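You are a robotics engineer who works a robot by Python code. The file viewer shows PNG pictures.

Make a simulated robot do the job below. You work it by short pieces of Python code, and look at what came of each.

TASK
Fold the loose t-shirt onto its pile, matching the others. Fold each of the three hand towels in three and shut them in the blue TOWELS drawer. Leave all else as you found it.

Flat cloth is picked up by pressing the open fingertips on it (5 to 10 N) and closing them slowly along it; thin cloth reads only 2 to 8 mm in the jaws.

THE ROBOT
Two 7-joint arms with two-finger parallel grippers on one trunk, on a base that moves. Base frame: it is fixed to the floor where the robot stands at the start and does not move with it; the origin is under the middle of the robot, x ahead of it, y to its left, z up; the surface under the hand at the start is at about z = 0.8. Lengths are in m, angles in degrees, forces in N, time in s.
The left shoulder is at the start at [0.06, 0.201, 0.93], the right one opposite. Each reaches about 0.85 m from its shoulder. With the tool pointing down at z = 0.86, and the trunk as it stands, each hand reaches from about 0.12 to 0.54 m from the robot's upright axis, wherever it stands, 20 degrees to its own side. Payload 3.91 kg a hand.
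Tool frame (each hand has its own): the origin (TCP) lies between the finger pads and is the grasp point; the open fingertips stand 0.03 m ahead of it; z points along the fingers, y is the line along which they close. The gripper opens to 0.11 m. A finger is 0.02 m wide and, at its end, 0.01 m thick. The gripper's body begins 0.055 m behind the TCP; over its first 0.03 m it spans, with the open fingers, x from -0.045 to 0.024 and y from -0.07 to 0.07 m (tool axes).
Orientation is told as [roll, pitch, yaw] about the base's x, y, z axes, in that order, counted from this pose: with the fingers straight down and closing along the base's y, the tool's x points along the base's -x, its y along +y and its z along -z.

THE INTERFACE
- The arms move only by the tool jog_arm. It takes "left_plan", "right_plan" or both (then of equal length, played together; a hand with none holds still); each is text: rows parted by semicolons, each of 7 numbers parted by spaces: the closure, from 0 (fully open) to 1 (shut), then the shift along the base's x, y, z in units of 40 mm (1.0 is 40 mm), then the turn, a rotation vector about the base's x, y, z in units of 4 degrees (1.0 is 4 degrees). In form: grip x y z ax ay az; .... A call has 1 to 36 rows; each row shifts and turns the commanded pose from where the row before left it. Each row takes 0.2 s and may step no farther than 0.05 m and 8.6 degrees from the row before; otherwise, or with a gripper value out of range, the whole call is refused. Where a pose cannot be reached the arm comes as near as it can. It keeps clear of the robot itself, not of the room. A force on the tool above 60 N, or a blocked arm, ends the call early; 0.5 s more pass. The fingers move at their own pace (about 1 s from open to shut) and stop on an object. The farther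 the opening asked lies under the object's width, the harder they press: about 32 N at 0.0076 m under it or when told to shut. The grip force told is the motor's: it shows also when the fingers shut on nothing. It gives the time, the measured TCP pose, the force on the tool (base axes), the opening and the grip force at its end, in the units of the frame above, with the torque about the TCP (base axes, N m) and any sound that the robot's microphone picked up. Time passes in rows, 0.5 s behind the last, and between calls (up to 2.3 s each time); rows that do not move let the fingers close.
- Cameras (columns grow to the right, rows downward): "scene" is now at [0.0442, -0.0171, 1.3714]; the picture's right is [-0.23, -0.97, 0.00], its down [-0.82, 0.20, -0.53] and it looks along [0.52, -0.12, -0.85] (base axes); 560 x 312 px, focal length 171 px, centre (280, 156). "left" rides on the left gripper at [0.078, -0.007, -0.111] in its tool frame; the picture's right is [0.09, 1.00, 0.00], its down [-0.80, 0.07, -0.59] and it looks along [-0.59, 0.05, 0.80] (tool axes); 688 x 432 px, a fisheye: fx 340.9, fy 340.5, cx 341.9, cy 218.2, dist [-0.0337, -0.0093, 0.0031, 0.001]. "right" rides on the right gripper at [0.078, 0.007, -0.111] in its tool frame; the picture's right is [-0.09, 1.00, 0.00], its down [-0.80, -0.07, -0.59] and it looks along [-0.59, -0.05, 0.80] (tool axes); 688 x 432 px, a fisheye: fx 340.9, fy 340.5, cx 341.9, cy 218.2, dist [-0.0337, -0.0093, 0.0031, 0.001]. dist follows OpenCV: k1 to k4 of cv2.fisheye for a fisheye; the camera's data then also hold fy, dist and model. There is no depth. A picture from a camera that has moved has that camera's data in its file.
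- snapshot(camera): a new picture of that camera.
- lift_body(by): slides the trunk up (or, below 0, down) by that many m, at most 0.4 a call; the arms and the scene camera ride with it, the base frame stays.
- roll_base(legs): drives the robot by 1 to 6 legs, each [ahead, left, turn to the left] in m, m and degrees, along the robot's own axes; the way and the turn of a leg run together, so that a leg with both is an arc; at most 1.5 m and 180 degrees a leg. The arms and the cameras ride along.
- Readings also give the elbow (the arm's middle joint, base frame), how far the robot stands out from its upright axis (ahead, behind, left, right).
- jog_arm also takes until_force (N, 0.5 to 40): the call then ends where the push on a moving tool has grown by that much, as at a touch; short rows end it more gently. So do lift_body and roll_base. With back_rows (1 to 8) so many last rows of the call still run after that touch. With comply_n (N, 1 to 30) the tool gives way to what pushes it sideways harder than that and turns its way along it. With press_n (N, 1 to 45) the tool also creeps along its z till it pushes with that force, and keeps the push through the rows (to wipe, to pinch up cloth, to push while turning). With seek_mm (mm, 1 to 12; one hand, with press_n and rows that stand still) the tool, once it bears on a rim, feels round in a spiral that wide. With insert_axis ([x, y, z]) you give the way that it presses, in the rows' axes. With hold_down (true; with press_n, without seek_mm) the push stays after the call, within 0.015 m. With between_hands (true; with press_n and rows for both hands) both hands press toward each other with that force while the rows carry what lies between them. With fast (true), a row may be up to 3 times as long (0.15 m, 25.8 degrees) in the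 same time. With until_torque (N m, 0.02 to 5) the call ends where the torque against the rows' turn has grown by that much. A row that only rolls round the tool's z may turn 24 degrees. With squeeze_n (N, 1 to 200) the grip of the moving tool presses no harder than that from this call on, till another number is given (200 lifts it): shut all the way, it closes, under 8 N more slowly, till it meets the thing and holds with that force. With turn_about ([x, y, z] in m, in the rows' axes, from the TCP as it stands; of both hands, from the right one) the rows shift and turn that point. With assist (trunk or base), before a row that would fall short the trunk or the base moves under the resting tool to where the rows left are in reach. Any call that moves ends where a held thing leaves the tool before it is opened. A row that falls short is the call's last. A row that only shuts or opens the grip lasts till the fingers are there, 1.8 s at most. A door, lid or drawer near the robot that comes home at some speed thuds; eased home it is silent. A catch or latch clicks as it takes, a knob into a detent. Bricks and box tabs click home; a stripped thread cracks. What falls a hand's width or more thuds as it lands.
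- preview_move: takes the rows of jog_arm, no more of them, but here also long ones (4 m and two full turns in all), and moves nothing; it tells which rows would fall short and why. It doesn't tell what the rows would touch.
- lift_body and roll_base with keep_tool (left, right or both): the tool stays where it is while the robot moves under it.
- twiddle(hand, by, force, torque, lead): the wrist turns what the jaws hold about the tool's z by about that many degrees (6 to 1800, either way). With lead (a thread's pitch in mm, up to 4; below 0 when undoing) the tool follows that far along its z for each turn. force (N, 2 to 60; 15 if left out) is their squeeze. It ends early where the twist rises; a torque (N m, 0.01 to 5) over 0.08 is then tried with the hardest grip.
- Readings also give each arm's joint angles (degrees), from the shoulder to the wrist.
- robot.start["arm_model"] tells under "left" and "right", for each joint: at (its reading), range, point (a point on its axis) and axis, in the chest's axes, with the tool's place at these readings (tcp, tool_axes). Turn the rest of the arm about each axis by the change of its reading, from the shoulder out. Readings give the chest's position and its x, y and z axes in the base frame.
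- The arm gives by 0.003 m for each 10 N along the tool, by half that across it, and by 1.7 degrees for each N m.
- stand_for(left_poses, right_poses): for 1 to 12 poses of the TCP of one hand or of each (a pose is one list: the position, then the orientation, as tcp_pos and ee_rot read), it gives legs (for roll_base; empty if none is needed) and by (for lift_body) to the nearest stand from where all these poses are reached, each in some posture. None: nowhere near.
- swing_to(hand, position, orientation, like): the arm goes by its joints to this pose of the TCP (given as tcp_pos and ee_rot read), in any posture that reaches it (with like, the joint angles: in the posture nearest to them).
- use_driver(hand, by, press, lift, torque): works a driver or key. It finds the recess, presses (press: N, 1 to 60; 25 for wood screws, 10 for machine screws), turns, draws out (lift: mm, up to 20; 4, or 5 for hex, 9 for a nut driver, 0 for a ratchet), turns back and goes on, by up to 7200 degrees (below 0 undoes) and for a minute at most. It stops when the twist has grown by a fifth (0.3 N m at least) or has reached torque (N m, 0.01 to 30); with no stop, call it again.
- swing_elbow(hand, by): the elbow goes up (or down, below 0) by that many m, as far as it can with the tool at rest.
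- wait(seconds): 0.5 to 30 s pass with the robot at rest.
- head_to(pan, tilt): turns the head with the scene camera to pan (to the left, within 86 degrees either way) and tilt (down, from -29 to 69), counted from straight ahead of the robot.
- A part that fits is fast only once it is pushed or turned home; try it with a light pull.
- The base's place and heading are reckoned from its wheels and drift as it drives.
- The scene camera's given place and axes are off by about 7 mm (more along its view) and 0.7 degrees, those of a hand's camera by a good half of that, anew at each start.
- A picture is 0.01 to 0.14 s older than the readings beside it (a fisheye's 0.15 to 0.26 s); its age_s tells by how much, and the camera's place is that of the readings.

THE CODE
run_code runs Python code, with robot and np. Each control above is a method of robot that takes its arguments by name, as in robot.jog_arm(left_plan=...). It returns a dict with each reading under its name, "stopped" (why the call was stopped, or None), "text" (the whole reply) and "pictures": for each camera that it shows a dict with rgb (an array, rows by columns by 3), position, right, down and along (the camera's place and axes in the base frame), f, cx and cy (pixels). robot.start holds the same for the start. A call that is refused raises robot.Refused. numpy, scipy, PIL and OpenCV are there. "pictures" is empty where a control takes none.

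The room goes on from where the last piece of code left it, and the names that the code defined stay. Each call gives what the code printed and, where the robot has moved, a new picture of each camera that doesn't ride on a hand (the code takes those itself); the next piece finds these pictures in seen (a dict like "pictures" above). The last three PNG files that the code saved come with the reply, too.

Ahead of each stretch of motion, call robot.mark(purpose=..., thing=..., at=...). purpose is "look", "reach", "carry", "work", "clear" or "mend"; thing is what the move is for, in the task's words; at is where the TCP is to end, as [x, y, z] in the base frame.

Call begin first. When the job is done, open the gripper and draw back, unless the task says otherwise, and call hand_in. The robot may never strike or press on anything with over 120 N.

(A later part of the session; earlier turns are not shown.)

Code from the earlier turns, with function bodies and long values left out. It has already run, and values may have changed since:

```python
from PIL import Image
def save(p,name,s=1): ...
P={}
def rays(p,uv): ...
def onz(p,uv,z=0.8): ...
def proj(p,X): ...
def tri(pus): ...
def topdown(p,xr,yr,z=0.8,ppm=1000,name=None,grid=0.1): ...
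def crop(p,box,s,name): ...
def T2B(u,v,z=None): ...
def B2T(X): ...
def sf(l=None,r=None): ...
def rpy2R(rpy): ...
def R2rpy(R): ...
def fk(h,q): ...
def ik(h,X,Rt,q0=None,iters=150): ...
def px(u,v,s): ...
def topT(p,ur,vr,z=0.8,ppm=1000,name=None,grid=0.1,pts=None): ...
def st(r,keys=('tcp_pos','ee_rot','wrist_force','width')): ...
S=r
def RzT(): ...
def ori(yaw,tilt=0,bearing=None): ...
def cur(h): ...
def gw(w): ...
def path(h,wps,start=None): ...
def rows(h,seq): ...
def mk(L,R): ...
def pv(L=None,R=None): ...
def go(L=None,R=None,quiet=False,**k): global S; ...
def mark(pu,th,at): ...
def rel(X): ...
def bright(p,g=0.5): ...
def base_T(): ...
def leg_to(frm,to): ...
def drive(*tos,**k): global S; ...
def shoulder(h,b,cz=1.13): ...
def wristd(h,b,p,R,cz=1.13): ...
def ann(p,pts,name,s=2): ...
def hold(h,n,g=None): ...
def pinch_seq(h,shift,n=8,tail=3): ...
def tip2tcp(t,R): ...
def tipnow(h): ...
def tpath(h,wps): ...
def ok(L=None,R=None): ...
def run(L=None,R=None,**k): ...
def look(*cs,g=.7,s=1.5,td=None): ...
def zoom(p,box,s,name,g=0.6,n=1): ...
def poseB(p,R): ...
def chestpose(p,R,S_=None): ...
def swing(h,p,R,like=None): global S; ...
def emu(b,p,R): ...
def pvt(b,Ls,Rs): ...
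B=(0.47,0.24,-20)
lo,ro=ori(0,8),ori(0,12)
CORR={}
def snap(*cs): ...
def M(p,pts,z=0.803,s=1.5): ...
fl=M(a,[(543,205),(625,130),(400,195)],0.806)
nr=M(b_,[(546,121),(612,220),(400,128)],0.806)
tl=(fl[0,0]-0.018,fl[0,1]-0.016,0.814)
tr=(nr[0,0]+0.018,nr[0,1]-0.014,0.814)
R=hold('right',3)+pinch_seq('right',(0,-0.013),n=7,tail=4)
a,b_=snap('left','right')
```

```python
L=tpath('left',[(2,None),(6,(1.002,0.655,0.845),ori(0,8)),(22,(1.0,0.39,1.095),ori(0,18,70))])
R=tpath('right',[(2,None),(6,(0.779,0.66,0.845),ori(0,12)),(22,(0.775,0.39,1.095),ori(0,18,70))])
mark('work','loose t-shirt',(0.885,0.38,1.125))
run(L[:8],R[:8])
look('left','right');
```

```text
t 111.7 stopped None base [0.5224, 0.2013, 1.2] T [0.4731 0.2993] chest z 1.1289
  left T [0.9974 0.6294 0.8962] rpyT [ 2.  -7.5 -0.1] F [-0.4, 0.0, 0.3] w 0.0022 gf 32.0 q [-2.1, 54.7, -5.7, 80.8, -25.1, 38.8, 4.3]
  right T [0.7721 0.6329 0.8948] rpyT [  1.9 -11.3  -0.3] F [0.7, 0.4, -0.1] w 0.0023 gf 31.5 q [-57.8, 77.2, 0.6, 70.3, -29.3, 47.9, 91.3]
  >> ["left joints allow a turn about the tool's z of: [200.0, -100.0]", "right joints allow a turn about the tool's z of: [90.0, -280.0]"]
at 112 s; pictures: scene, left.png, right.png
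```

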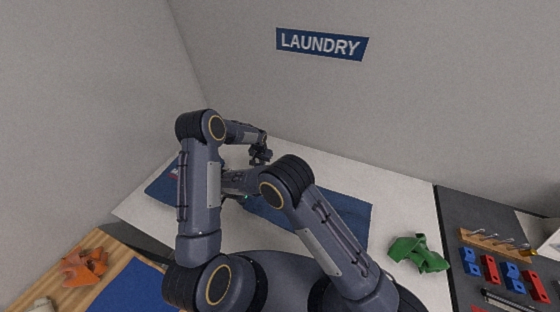

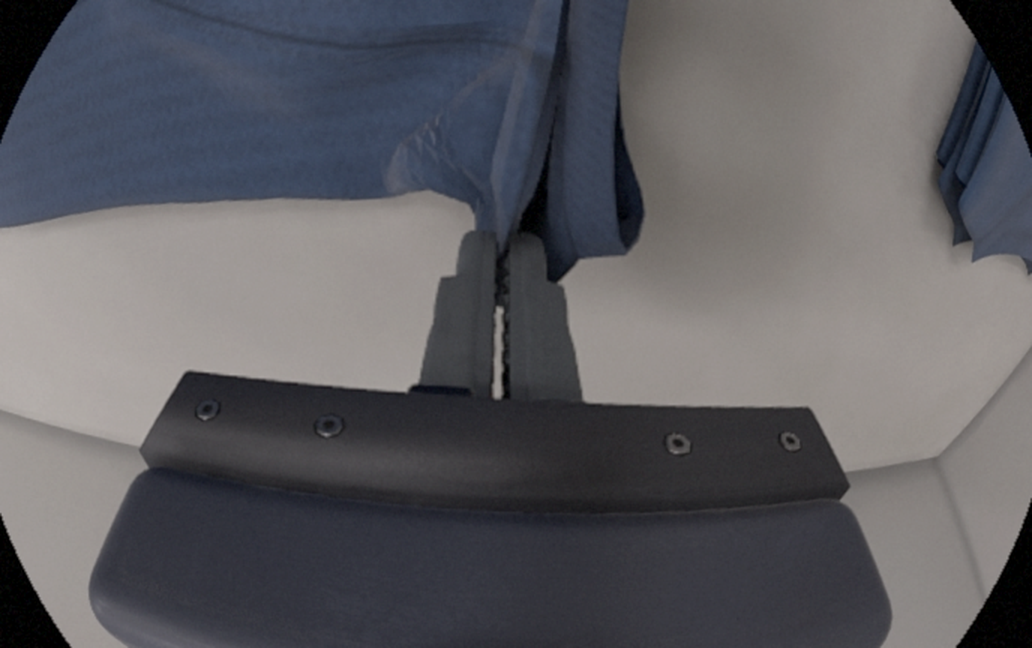

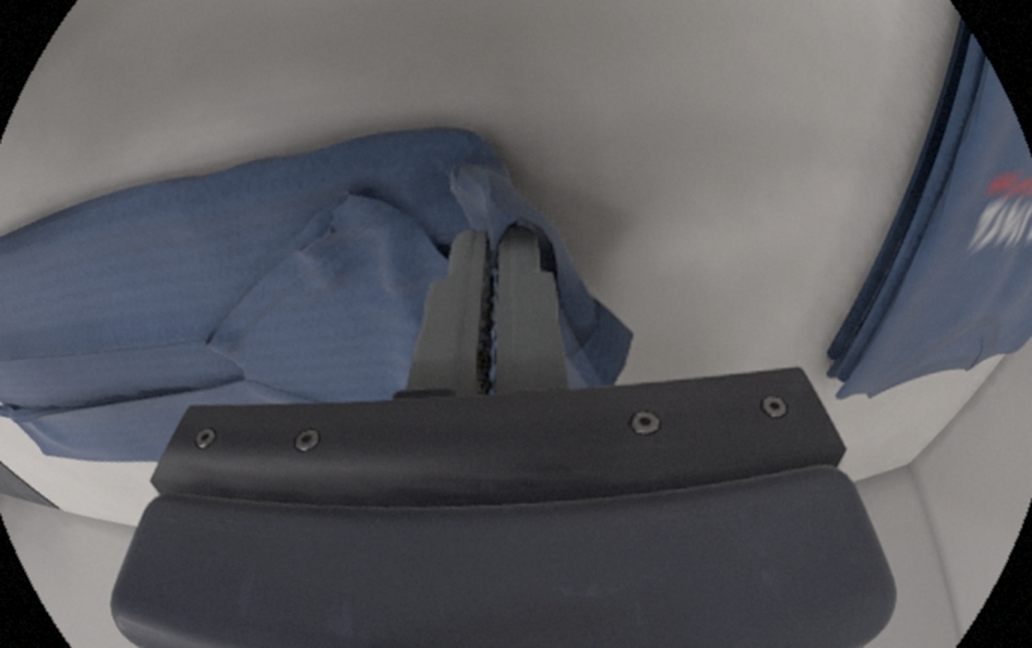

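```python
L=tpath('left',[(5,(1.014,0.55,0.947),ori(0,10,30)),(14,(1.016,0.39,1.10),ori(0,18,70))])
R=tpath('right',[(5,(0.762,0.552,0.947),ori(0,13,30)),(14,(0.754,0.39,1.10),ori(0,18,70))])
run(L,R)
look('left','right','scene');
```

```text
t 115.5 stopped None base [0.5224, 0.2013, 1.2] T [0.4731 0.2993] chest z 1.1288
  left T [1.0115 0.3788 1.129 ] rpyT [16.7 -5.9 -0.8] F [-4.9, 0.8, -0.2] w 0.0022 gf 32.0 q [-41.6, 54.7, -9.1, 56.8, -26.6, 82.9, 28.0]
  right T [0.7521 0.3791 1.1291] rpyT [16.9 -6.3 -0.9] F [5.4, -1.0, -0.3] w 0.0025 gf 31.8 q [-41.1, 10.3, 8.4, 121.0, -16.6, 47.3, 71.1]
  >> ["left joints allow a turn about the tool's z of: [210.0, -110.0]", "right joints allow a turn about the tool's z of: [110.0, -290.0]"]
at 116 s; pictures: scene, left.png, right.png, scene.png
```

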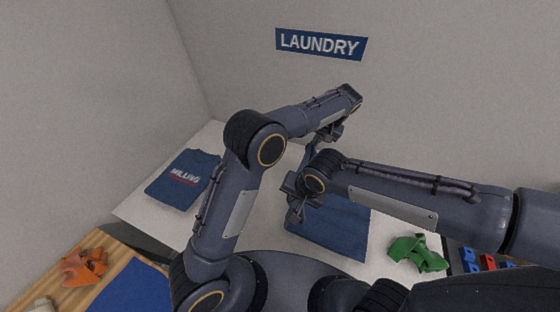

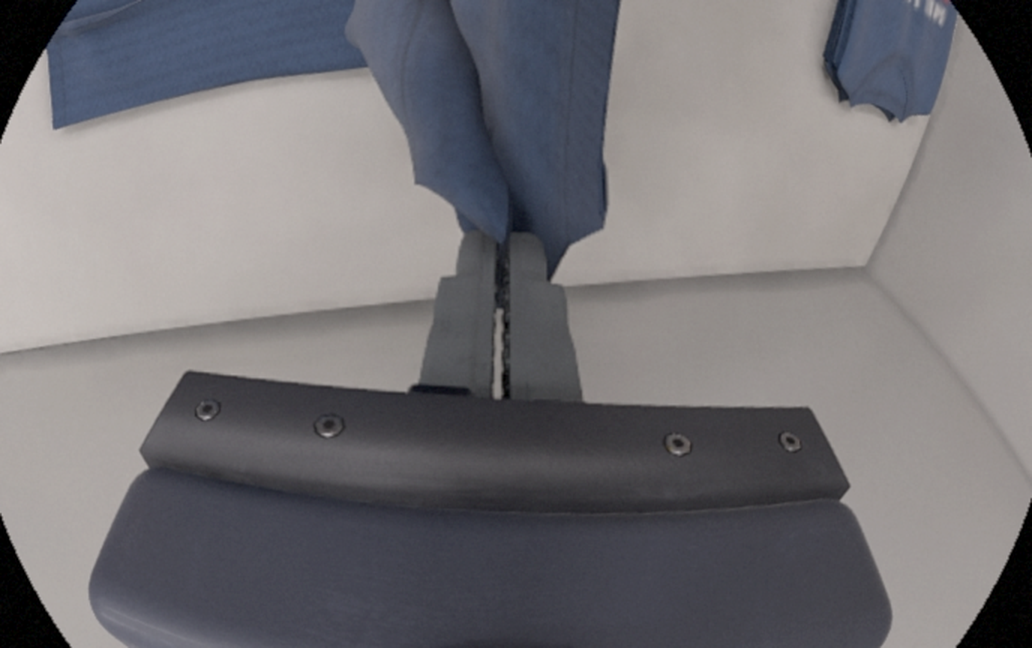

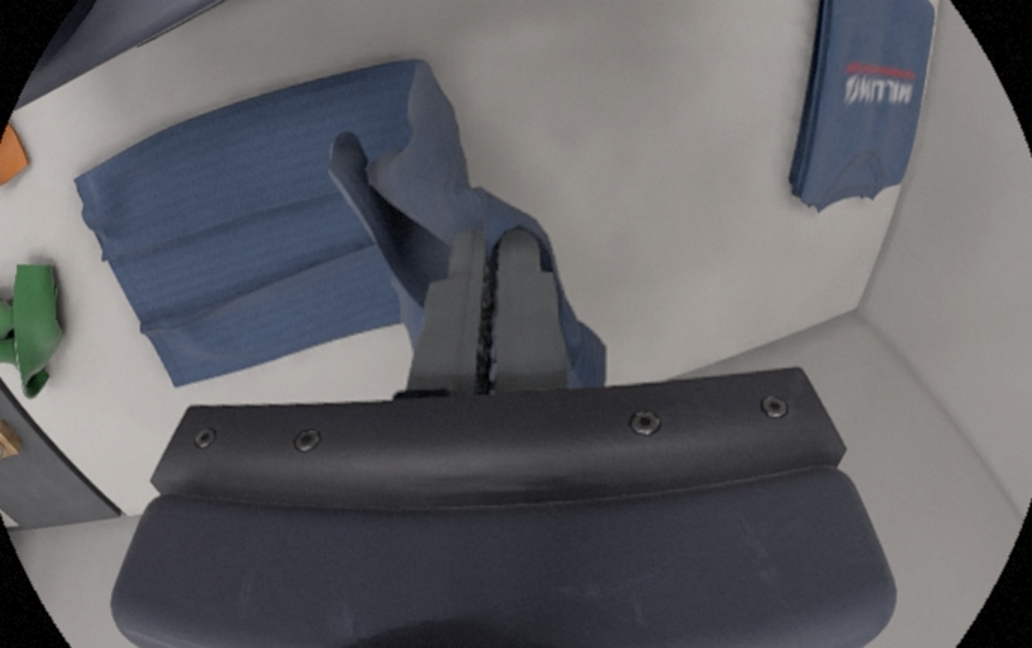

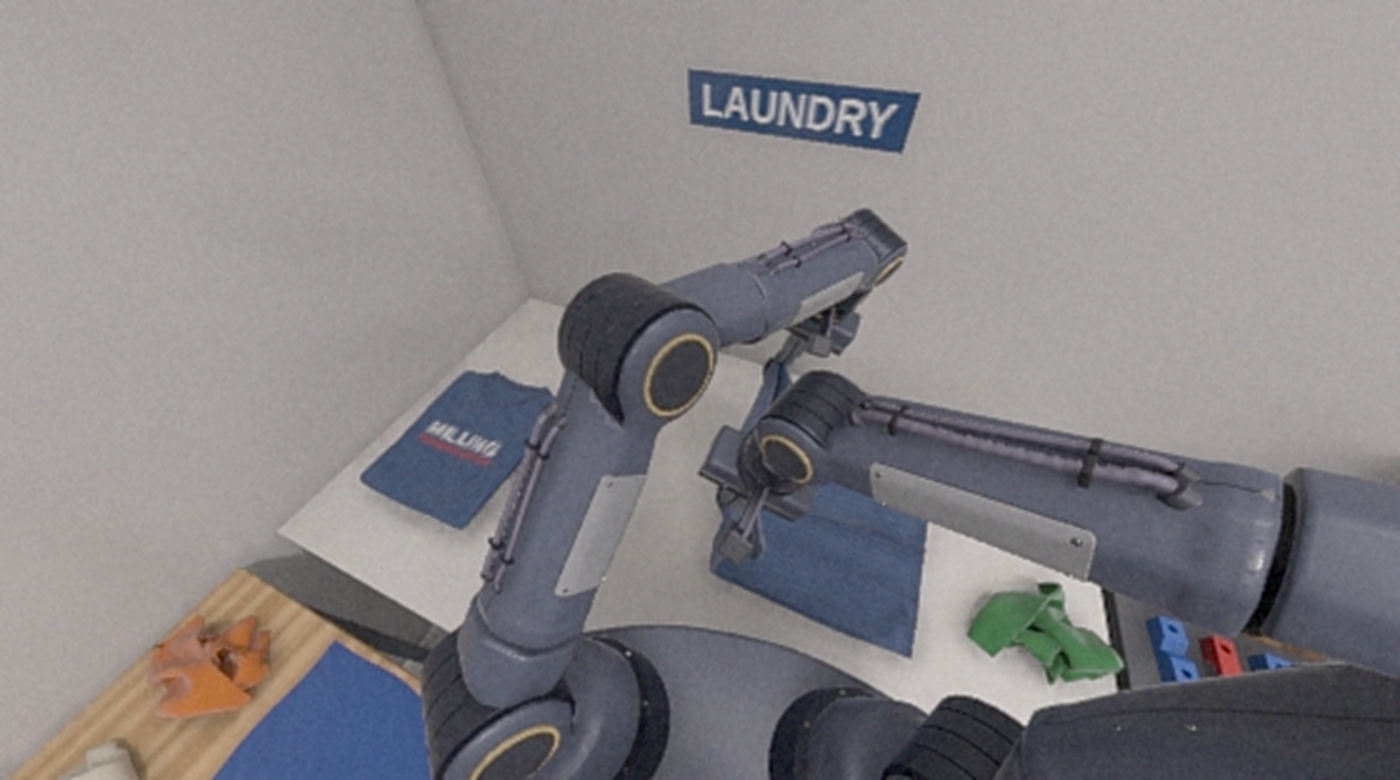

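```python
hem=M(P['right_'],[(74,180),(177,386),(425,60)],0.806); print(hem, M(P['left_'],[(54,129)],0.806))
run(tpath('left',[(3,(1.008,0.37,1.083))]),tpath('right',[(3,(0.762,0.37,1.083))]))
drive(B,keep_tool='both')
look('left','right');
```

```text
[[0.7459 0.0659 0.806 ]
 [1.0184 0.0544 0.806 ]
 [0.7486 0.4093 0.806 ]] [[1.0179 0.0483 0.806 ]]
t 119.1 stopped None base [0.5224, 0.2013, 1.2] T [0.4731 0.2993] chest z 1.1288
  left T [1.0056 0.3621 1.1113] rpyT [16.7 -6.  -0.8] F [-2.0, 1.3, -0.2] w 0.0022 gf 32.4 q [-42.9, 55.8, -8.9, 58.9, -26.6, 80.7, 30.7]
  right T [0.7574 0.3615 1.111 ] rpyT [16.9 -6.1 -0.8] F [2.5, -0.5, -0.4] w 0.0023 gf 31.7 q [-38.7, 9.4, 7.1, 124.7, -16.6, 43.8, 68.0]
  >> ["left joints allow a turn about the tool's z of: [210.0, -130.0]", "right joints allow a turn about the tool's z of: [110.0, -250.0]"]
t 124.4 stopped None base [0.5063, 0.1437, -32.0] T [0.4685 0.2397] chest z 1.1288
  left T [1.008  0.3549 1.1108] rpyT [16.6 -6.1 -1.2] F [-1.7, 0.9, -0.2] w 0.0022 gf 31.9 q [-23.3, 22.9, -25.2, 94.5, -30.8, 67.6, 33.0]
  right T [0.7605 0.3576 1.1114] rpyT [16.9 -5.8 -1.4] F [2.6, -0.7, -0.5] w 0.0025 gf 32.2 q [-52.8, 39.0, 18.8, 97.4, -16.6, 48.5, 59.1]
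at 125 s; pictures: scene, left.png, right.png
```

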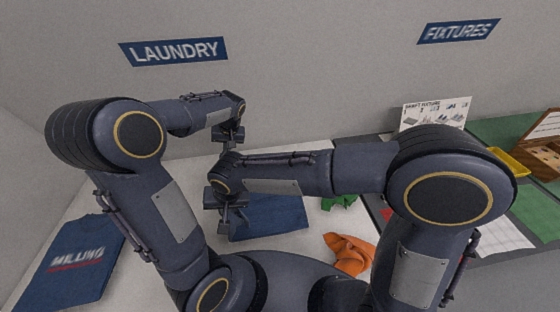

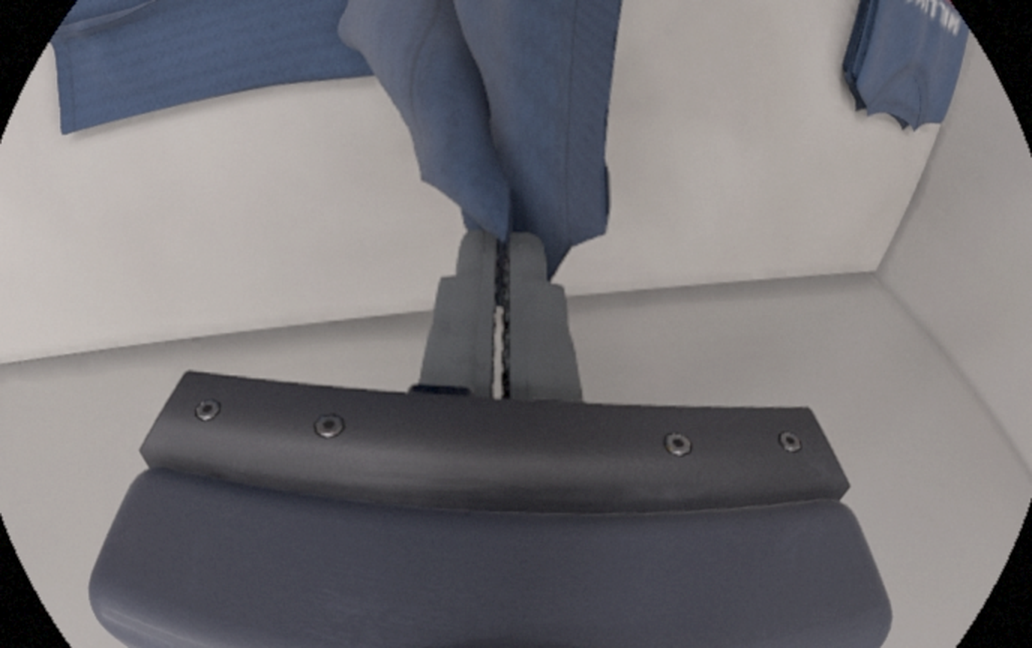

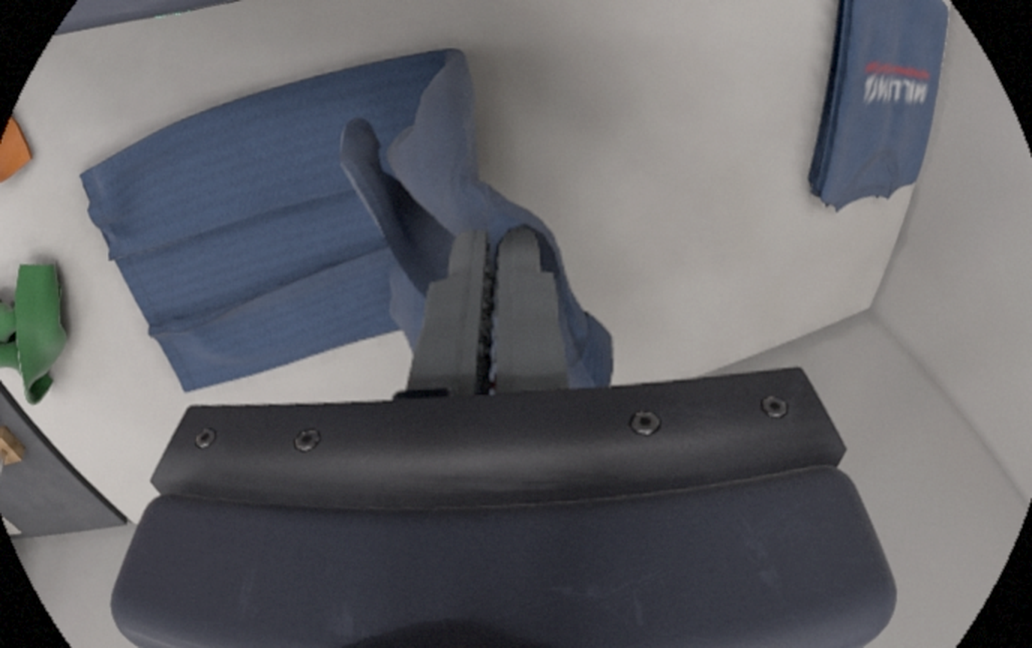

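```python
L=tpath('left',[(8,(1.006,0.235,0.957),ori(0,28,80)),(17,(1.003,0.105,0.83),ori(0,34,82))])
R=tpath('right',[(8,(0.765,0.238,0.957),ori(0,28,80)),(17,(0.763,0.112,0.83),ori(0,34,82))])
mark('work','loose t-shirt',(0.885,0.09,0.855))
run(L,R)
S=robot.head_to(pan=0,tilt=58)
look('left','right','scene',td=((0.5,1.3),(-0.3,0.9)));
```

```text
t 128.4 stopped None base [0.5063, 0.1437, -32.0] T [0.4685 0.2397] chest z 1.1288
  left T [0.9988 0.0864 0.8546] rpyT [34.  -4.5 -1.2] F [-1.0, 1.4, 0.5] w 0.0022 gf 32.0 q [-30.8, 86.1, -19.0, 49.9, -24.6, 78.6, 58.8]
  right T [0.7597 0.0934 0.8548] rpyT [33.8 -4.4 -1.6] F [1.6, -0.4, 0.0] w 0.0023 gf 32.6 q [15.7, 57.7, 21.4, 123.1, -30.2, 10.3, 8.2]
  >> ["left joints allow a turn about the tool's z of: [240.0, -130.0]", "right joints allow a turn about the tool's z of: [260.0, -220.0]"]
at 130 s; pictures: scene, left.png, right.png, scene.png
```

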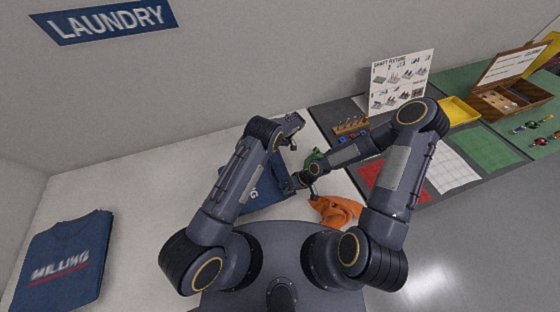

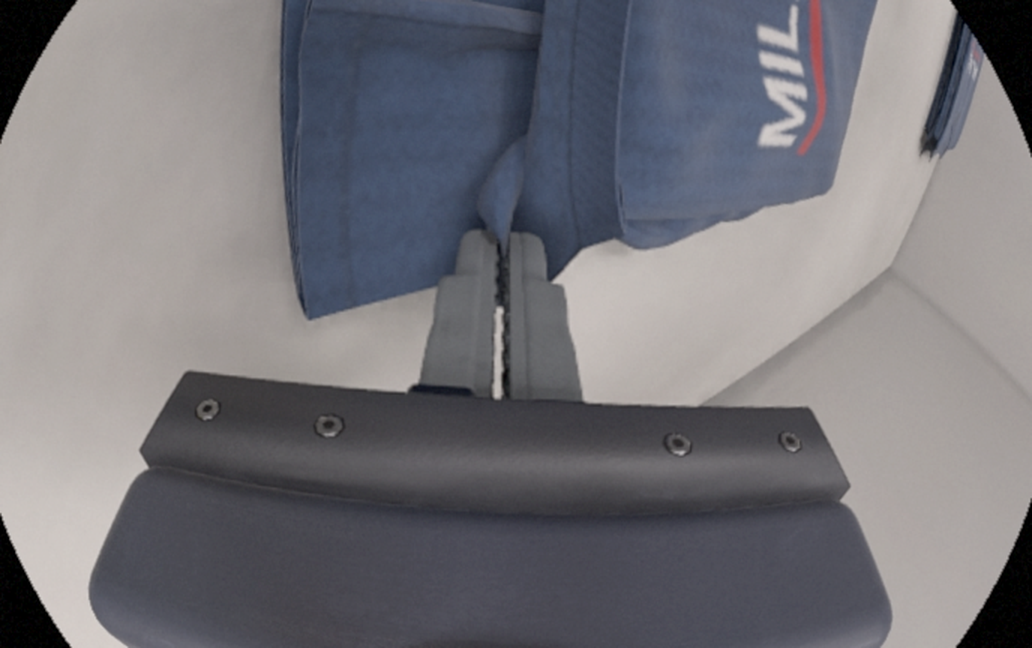

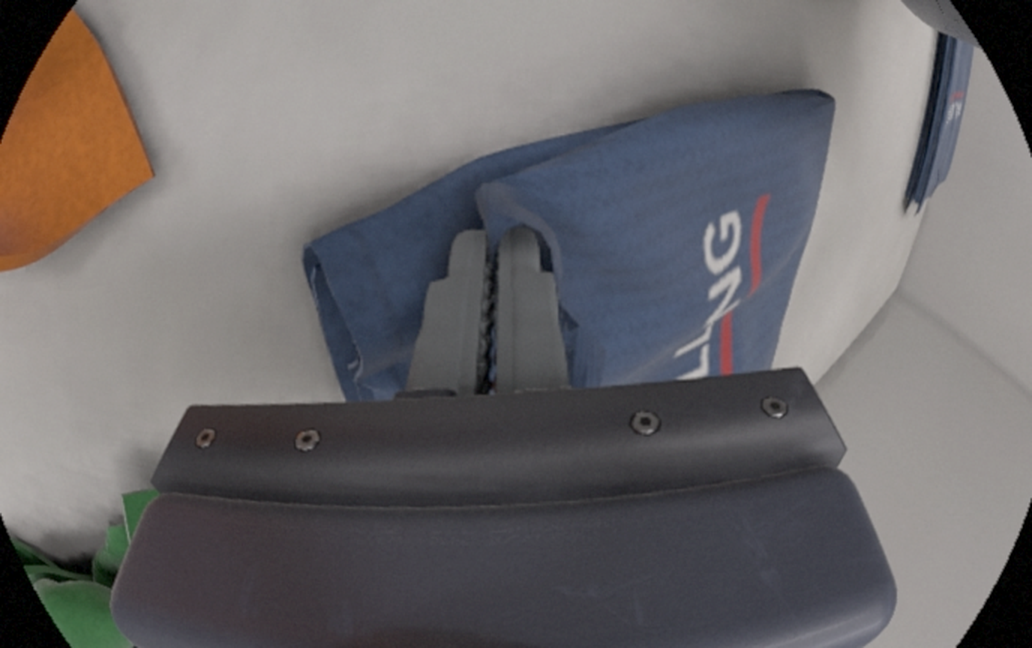

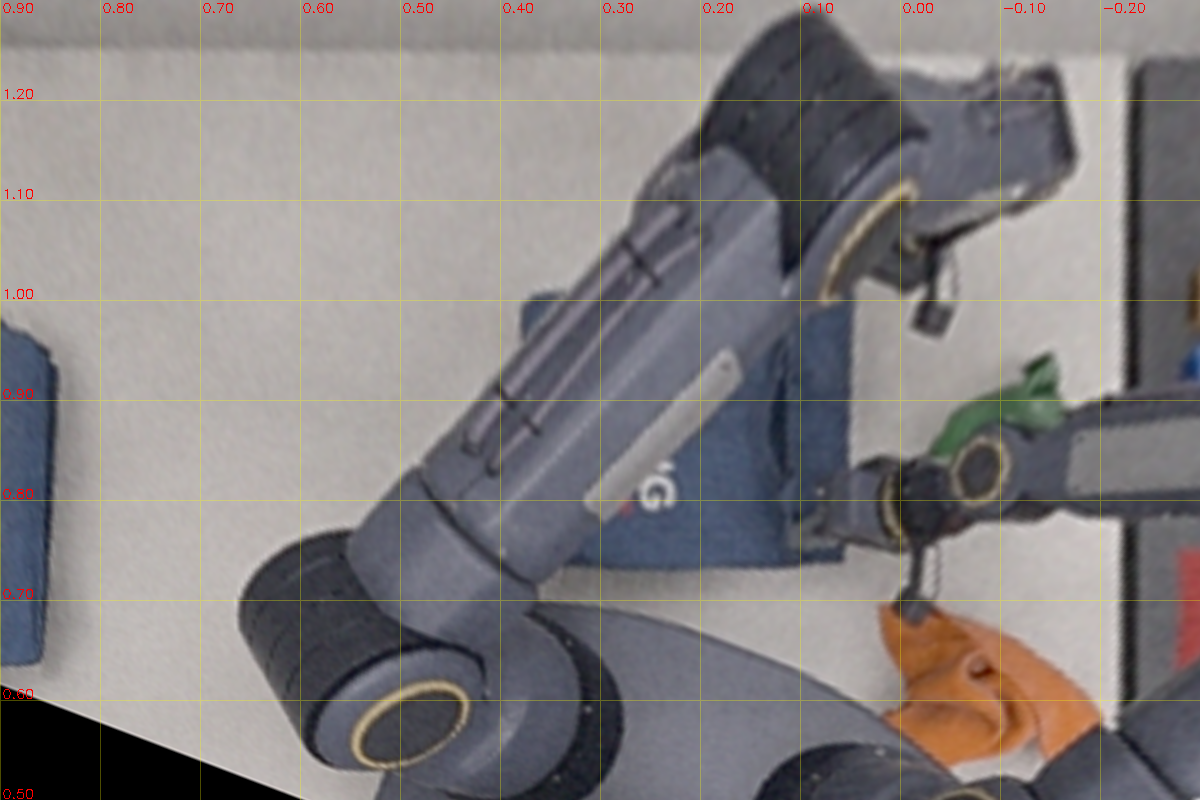

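```python
print(M(P['left_'],[(830,192),(308,320)],0.81),M(P['right_'],[(833,97),(305,247)],0.81))
L=tpath('left',[(3,(1.001,0.102,0.829),None,gw(0.014)),(5,(1.001,0.098,0.829),None,gw(0.016)),(10,(1.0,0.04,0.845),ori(0,30,82)),(17,(0.98,0.06,0.96),ori(-30,0),gw(0.04))])
R=tpath('right',[(3,(0.765,0.109,0.829),None,gw(0.014)),(5,(0.765,0.105,0.829),None,gw(0.016)),(10,(0.767,0.047,0.845),ori(0,30,82)),(17,(0.785,0.06,0.96),ori(-30,0),gw(0.04))])
mark('clear','loose t-shirt',(0.885,0.06,0.99))
run(L,R)
look('left','right','scene',td=((0.5,1.3),(-0.3,0.9)));
```

```text
[[1.0259 0.4446 0.81  ]
 [1.0195 0.0446 0.81  ]] [[0.748  0.4054 0.81  ]
 [0.744  0.0568 0.81  ]]
t 134.1 stopped None base [0.5063, 0.1437, -32.0] T [0.4685 0.2397] chest z 1.1283
  left T [0.9812 0.061  0.9894] rpyT [  0.   -0.2 -30.2] F [-0.1, 0.0, 0.1] w 0.04 gf 0.1 q [-23.4, 54.9, -1.7, 73.8, -19.9, 60.4, 24.1]
  right T [0.7858 0.0616 0.9892] rpyT [  0.5   0.2 -29.8] F [0.3, 0.0, -0.2] w 0.0398 gf 0.0 q [-28.3, 33.0, -0.2, 117.3, -25.9, 42.2, 58.3]
  >> ["left joints allow a turn about the tool's z of: [220.0, -180.0]", "right joints allow a turn about the tool's z of: [190.0, -260.0]"]
at 134 s; pictures: scene, left.png, right.png, scene.png
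```

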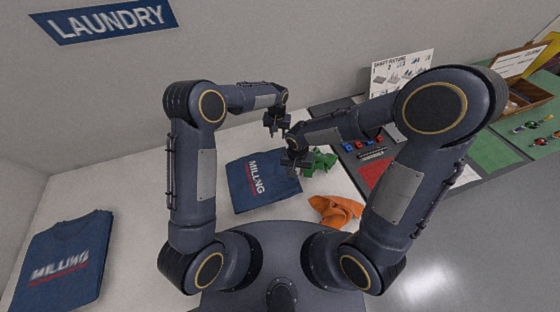

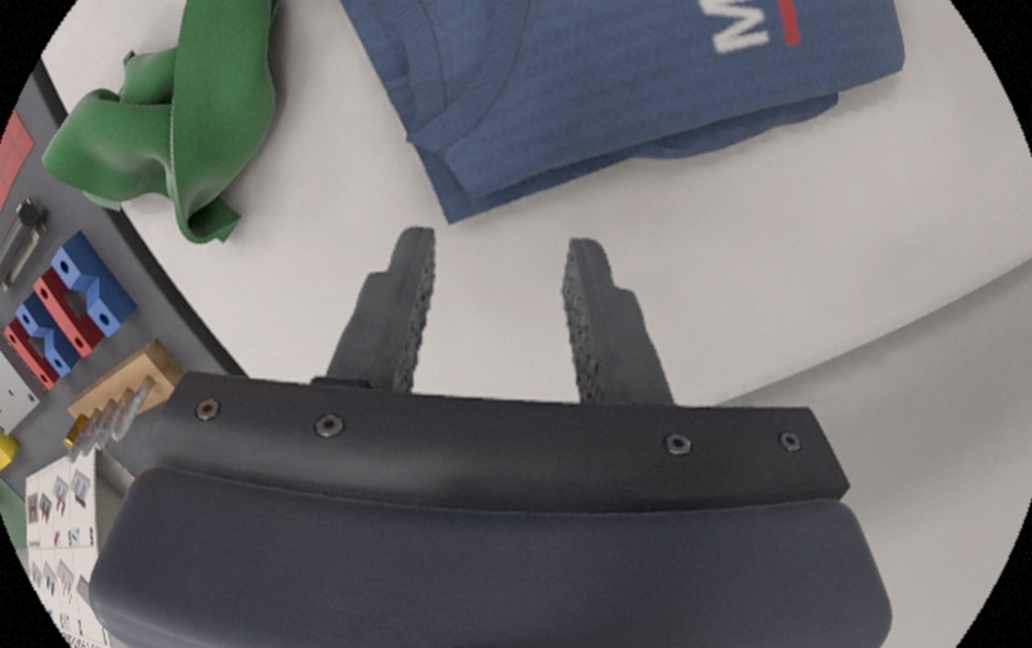

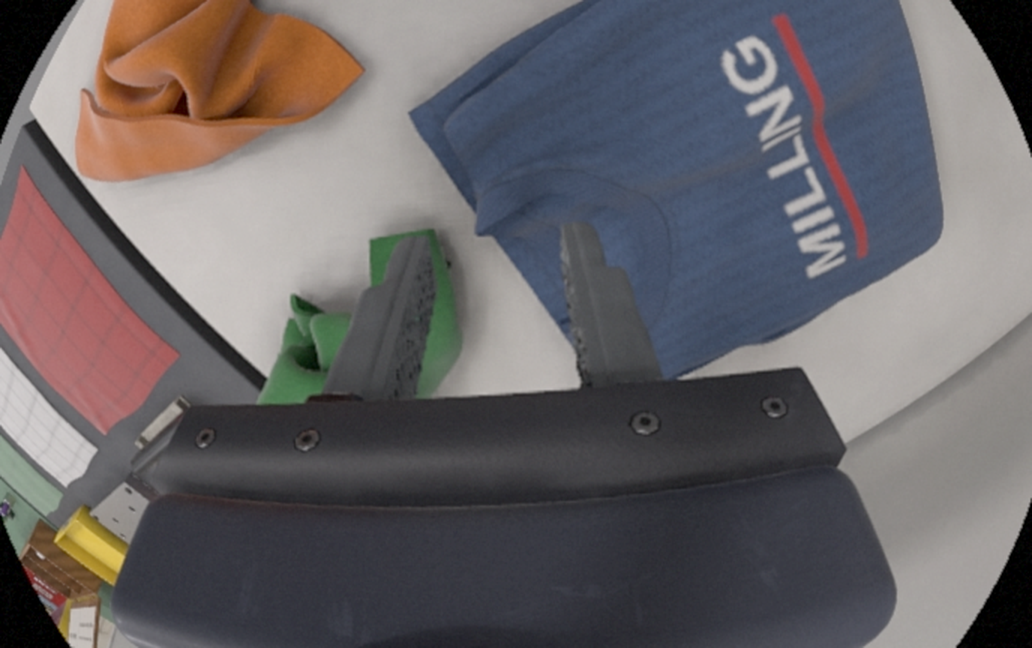

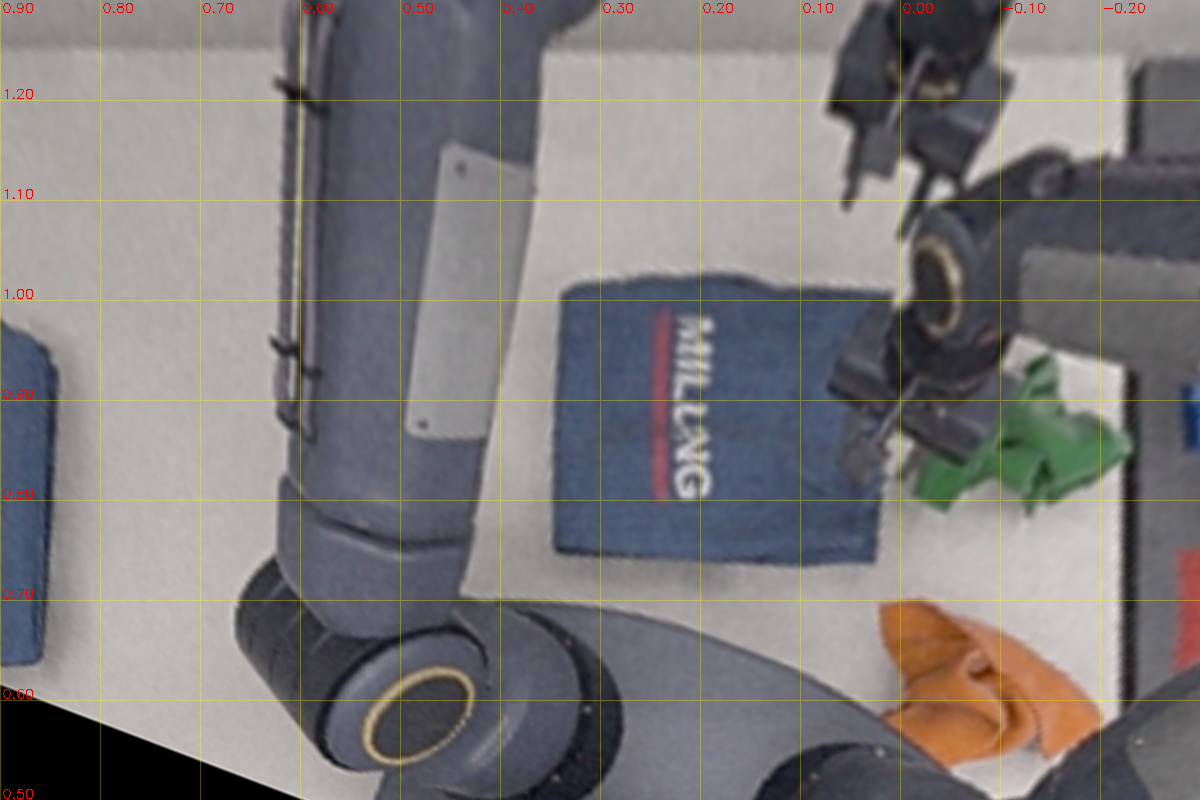

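```python
P['leftB']=P['left_'];P['rightB']=P['right_'];P['sceneB']=P['scene_']
a=topT(bright(P['left_'],.7),(0.68,1.1),(-0.05,0.45),z=0.815,ppm=1500,grid=0.05)
b_=topT(bright(P['right_'],.7),(0.68,1.1),(-0.05,0.45),z=0.815,ppm=1500,grid=0.05)
Image.fromarray(np.hstack([a,b_])).save('td.png')
c=topT(bright(P['scene_'],.7),(0.55,1.1),(-0.05,1.2),z=0.82,ppm=1200,grid=0.05,name='td2.png')
```

```text
at 134 s; pictures: td.png, td2.png
```

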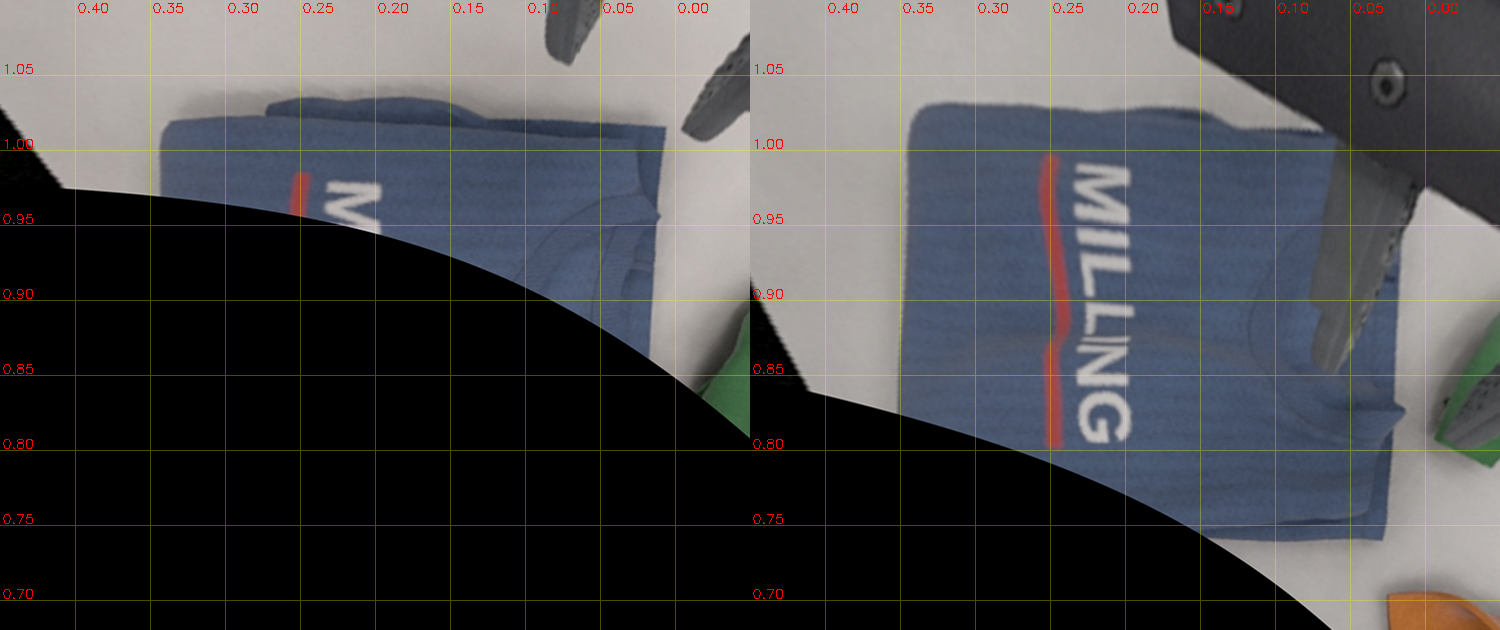

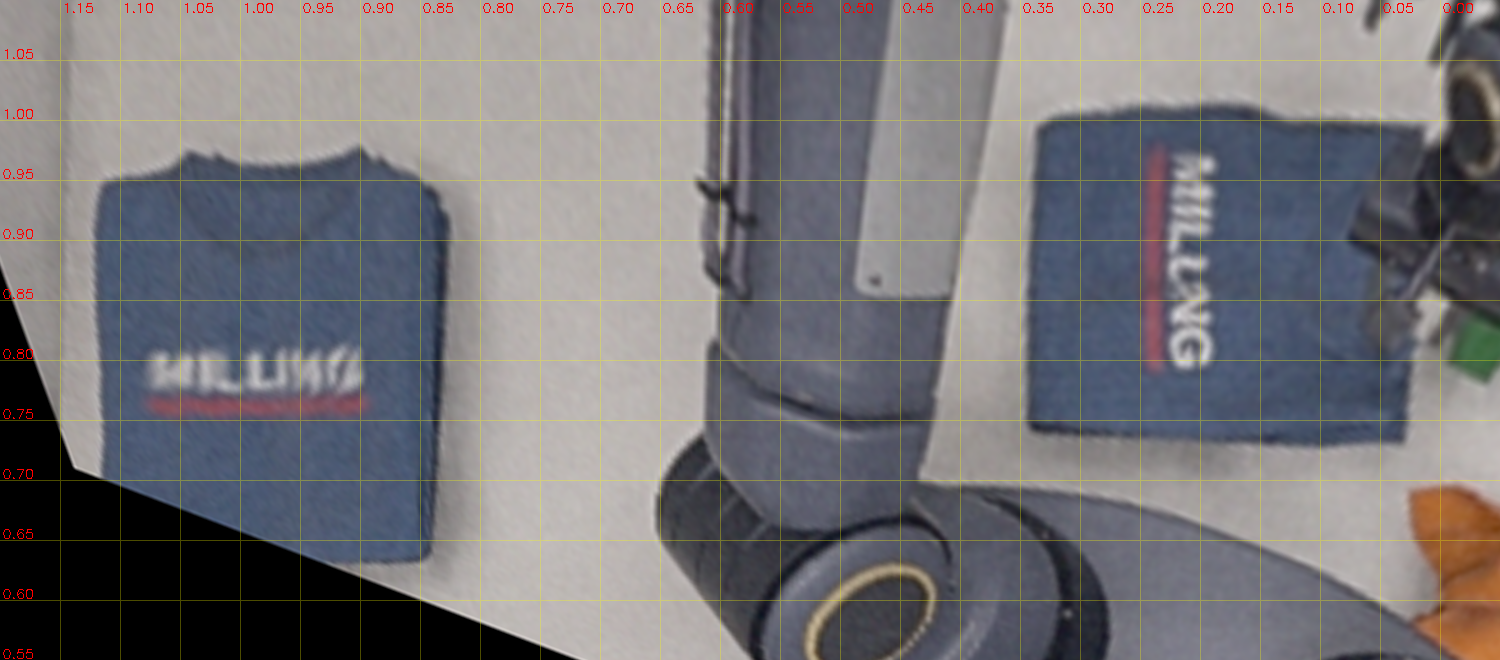

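```python
l,r_,s_=P['leftB'],P['rightB'],P['sceneB']
zoom(l,(420,0,620,100),6,'c1.png');zoom(r_,(440,0,640,200),5,'c2.png')
def T3(*a):
    X,res=tri([(p,px(u,v,s)) for p,(u,v),s in a]); return B2T(X),np.round(res,4)
print('bar end M',T3((l,(793,45),1.5),(r_,(862,256),1.5)))
print('M top corner',T3((l,(719,54),1.5),(r_,(809,277),1.5)))
print('M bot corner',T3((l,(767,43),1.5),(r_,(845,265),1.5)))
```

```text
bar end M (array([0.9813, 0.2404, 0.8304]), array([0.0005, 0.0005]))
M top corner (array([0.9755, 0.1932, 0.8268]), array([0.0005, 0.0005]))
M bot corner (array([0.9749, 0.2212, 0.8358]), array([0.0007, 0.0007]))
at 134 s; pictures: c1.png, c2.png
```

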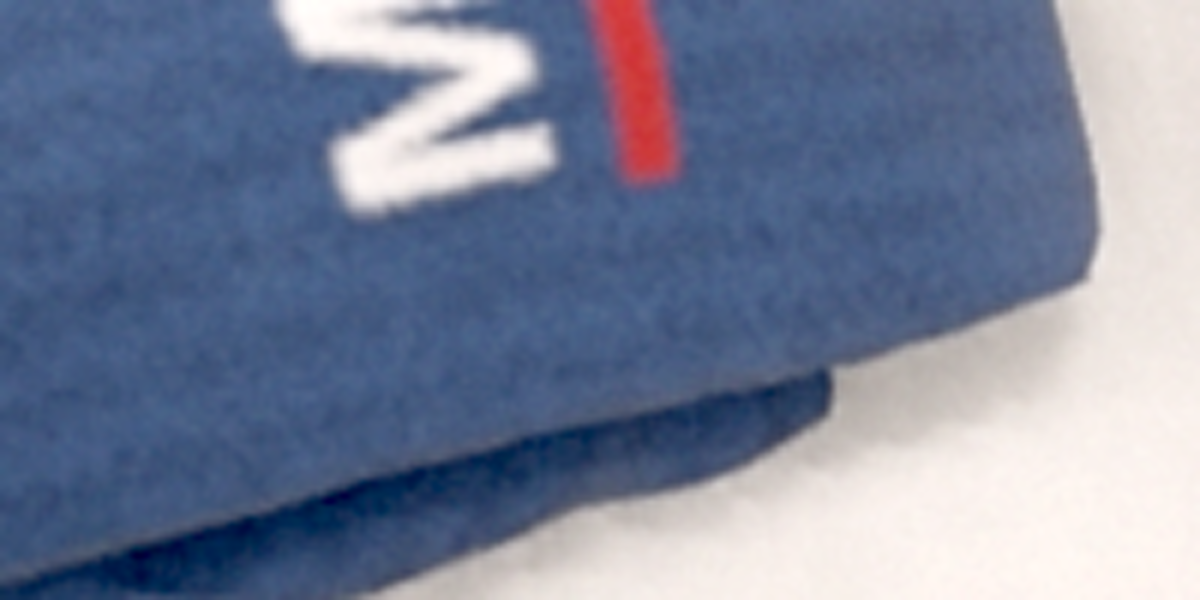

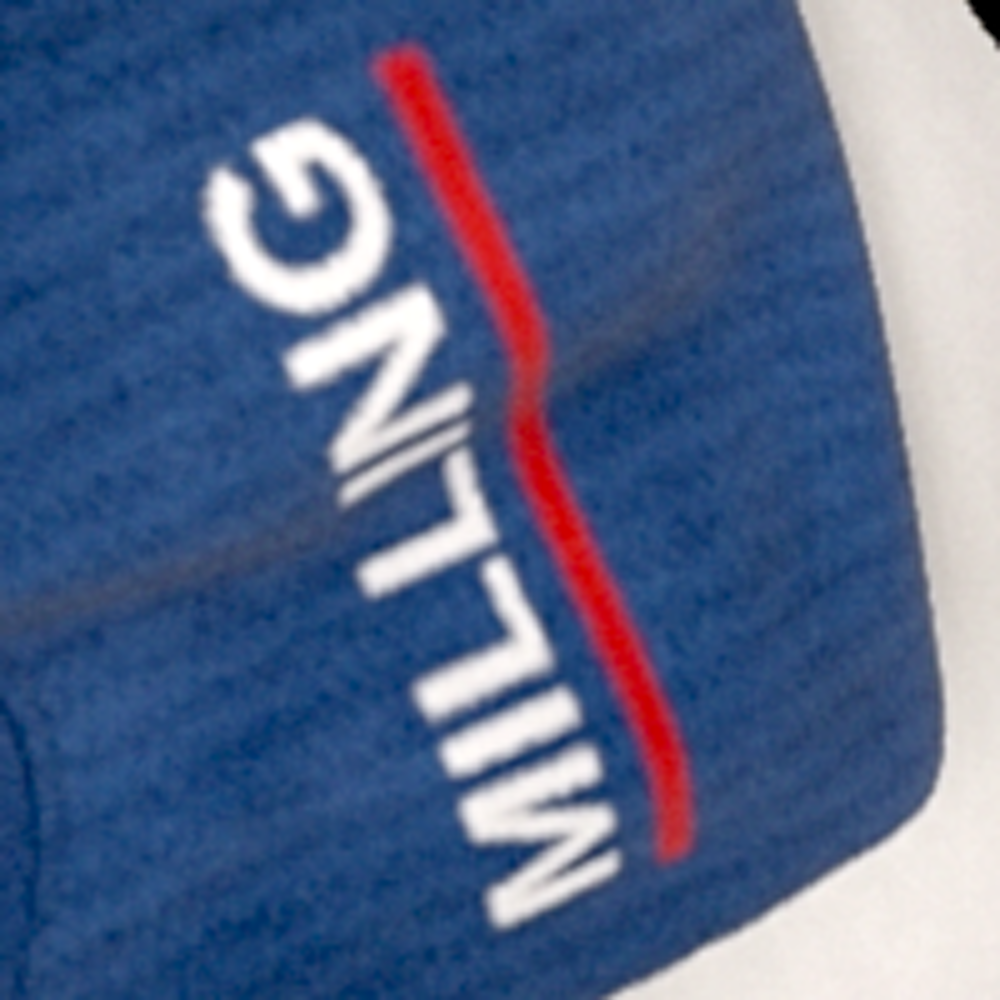

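```python
C=(0.50,0.32,35)
o45=ori(45,42)
print(pvt(C,[((0.66,0.80,1.18),ori(10)),((0.645,1.08,1.17),ori(45,35)),((0.645,1.08,1.12),ori(45,35)),((0.925,1.081,0.845),o45)],[((0.66,0.60,1.18),ori(10)),((0.635,0.89,1.17),ori(45,35)),((0.635,0.89,1.12),ori(45,35)),((0.91,0.893,0.845),o45)]))
L=tpath('left',[(6,(0.975,0.06,0.86),ori(-45),gw(0.055)),(10,(0.975,0.06,0.815))])
R=tpath('right',[(6,(0.787,0.074,0.86),ori(-45),gw(0.055)),(10,(0.787,0.074,0.815))])
ok(L,R)
```

```text
right hand would fall short: row 2 (row 2: joint 4 at its end (1 is at the shoulder); short by 0.019 m and 3.0 degrees; another posture of the arm reaches the last pose; with assist the robot looks for a place from which the rows are in reach)
at 134 s; pictures: scene
```

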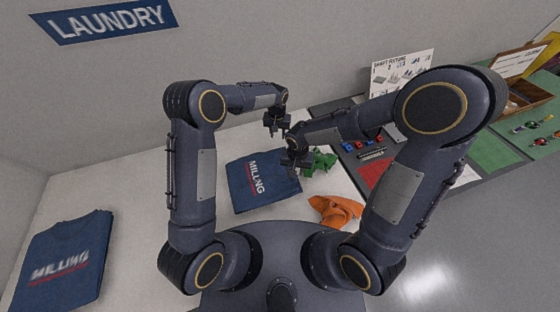

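```python
o50=ori(50,50)
print(pvt(C,[((0.66,0.80,1.18),ori(10)),((0.645,1.08,1.17),o50),((0.645,1.08,1.12),o50),((0.925,1.081,0.845),o45)],[((0.66,0.60,1.18),ori(10)),((0.635,0.89,1.17),o50),((0.635,0.89,1.12),o50),((0.91,0.893,0.845),o45)]))
mark('reach','loose t-shirt',(0.88,0.067,0.838))
run(L,R)
go(hold('left',6),hold('right',6),press_n=8)
look('left','right');
```

```text
every row is in reach
t 137.1 stopped None base [0.5063, 0.1437, -32.0] T [0.4685 0.2397] chest z 1.1283
  left T [0.975  0.0606 0.8456] rpyT [  0.    0.4 -45. ] F [-0.7, 0.7, 0.8] w 0.0553 gf 0.0 q [-18.6, 70.0, -1.4, 74.0, -25.4, 45.6, 13.2]
  right T [0.7864 0.0743 0.8445] rpyT [ -0.5  -0.1 -45. ] F [0.2, 0.2, 0.6] w 0.0547 gf 0.0 q [-33.6, 58.5, -12.3, 116.0, -27.6, 17.2, 77.6]
  >> ["left joints allow a turn about the tool's z of: [200.0, -190.0]", "right joints allow a turn about the tool's z of: [180.0, -290.0]"]
t 138.5 stopped None base [0.5063, 0.1437, -32.0] T [0.4685 0.2397] chest z 1.1285
  left T [0.9746 0.0604 0.839 ] rpyT [  0.2   0.4 -45. ] F [-0.5, 0.8, 6.2] w 0.0553 gf 0.1 q [-18.5, 71.0, -1.7, 73.6, -25.5, 45.1, 13.4]
  right T [0.7864 0.0744 0.8386] rpyT [ -0.4  -0.1 -45. ] F [-0.7, -0.8, 6.7] w 0.0545 gf 0.1 q [-33.6, 59.7, -12.6, 115.7, -27.6, 16.2, 77.7]
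  >> ["left joints allow a turn about the tool's z of: [200.0, -190.0]", "right joints allow a turn about the tool's z of: [180.0, -290.0]"]
at 139 s; pictures: scene, left.png, right.png
```

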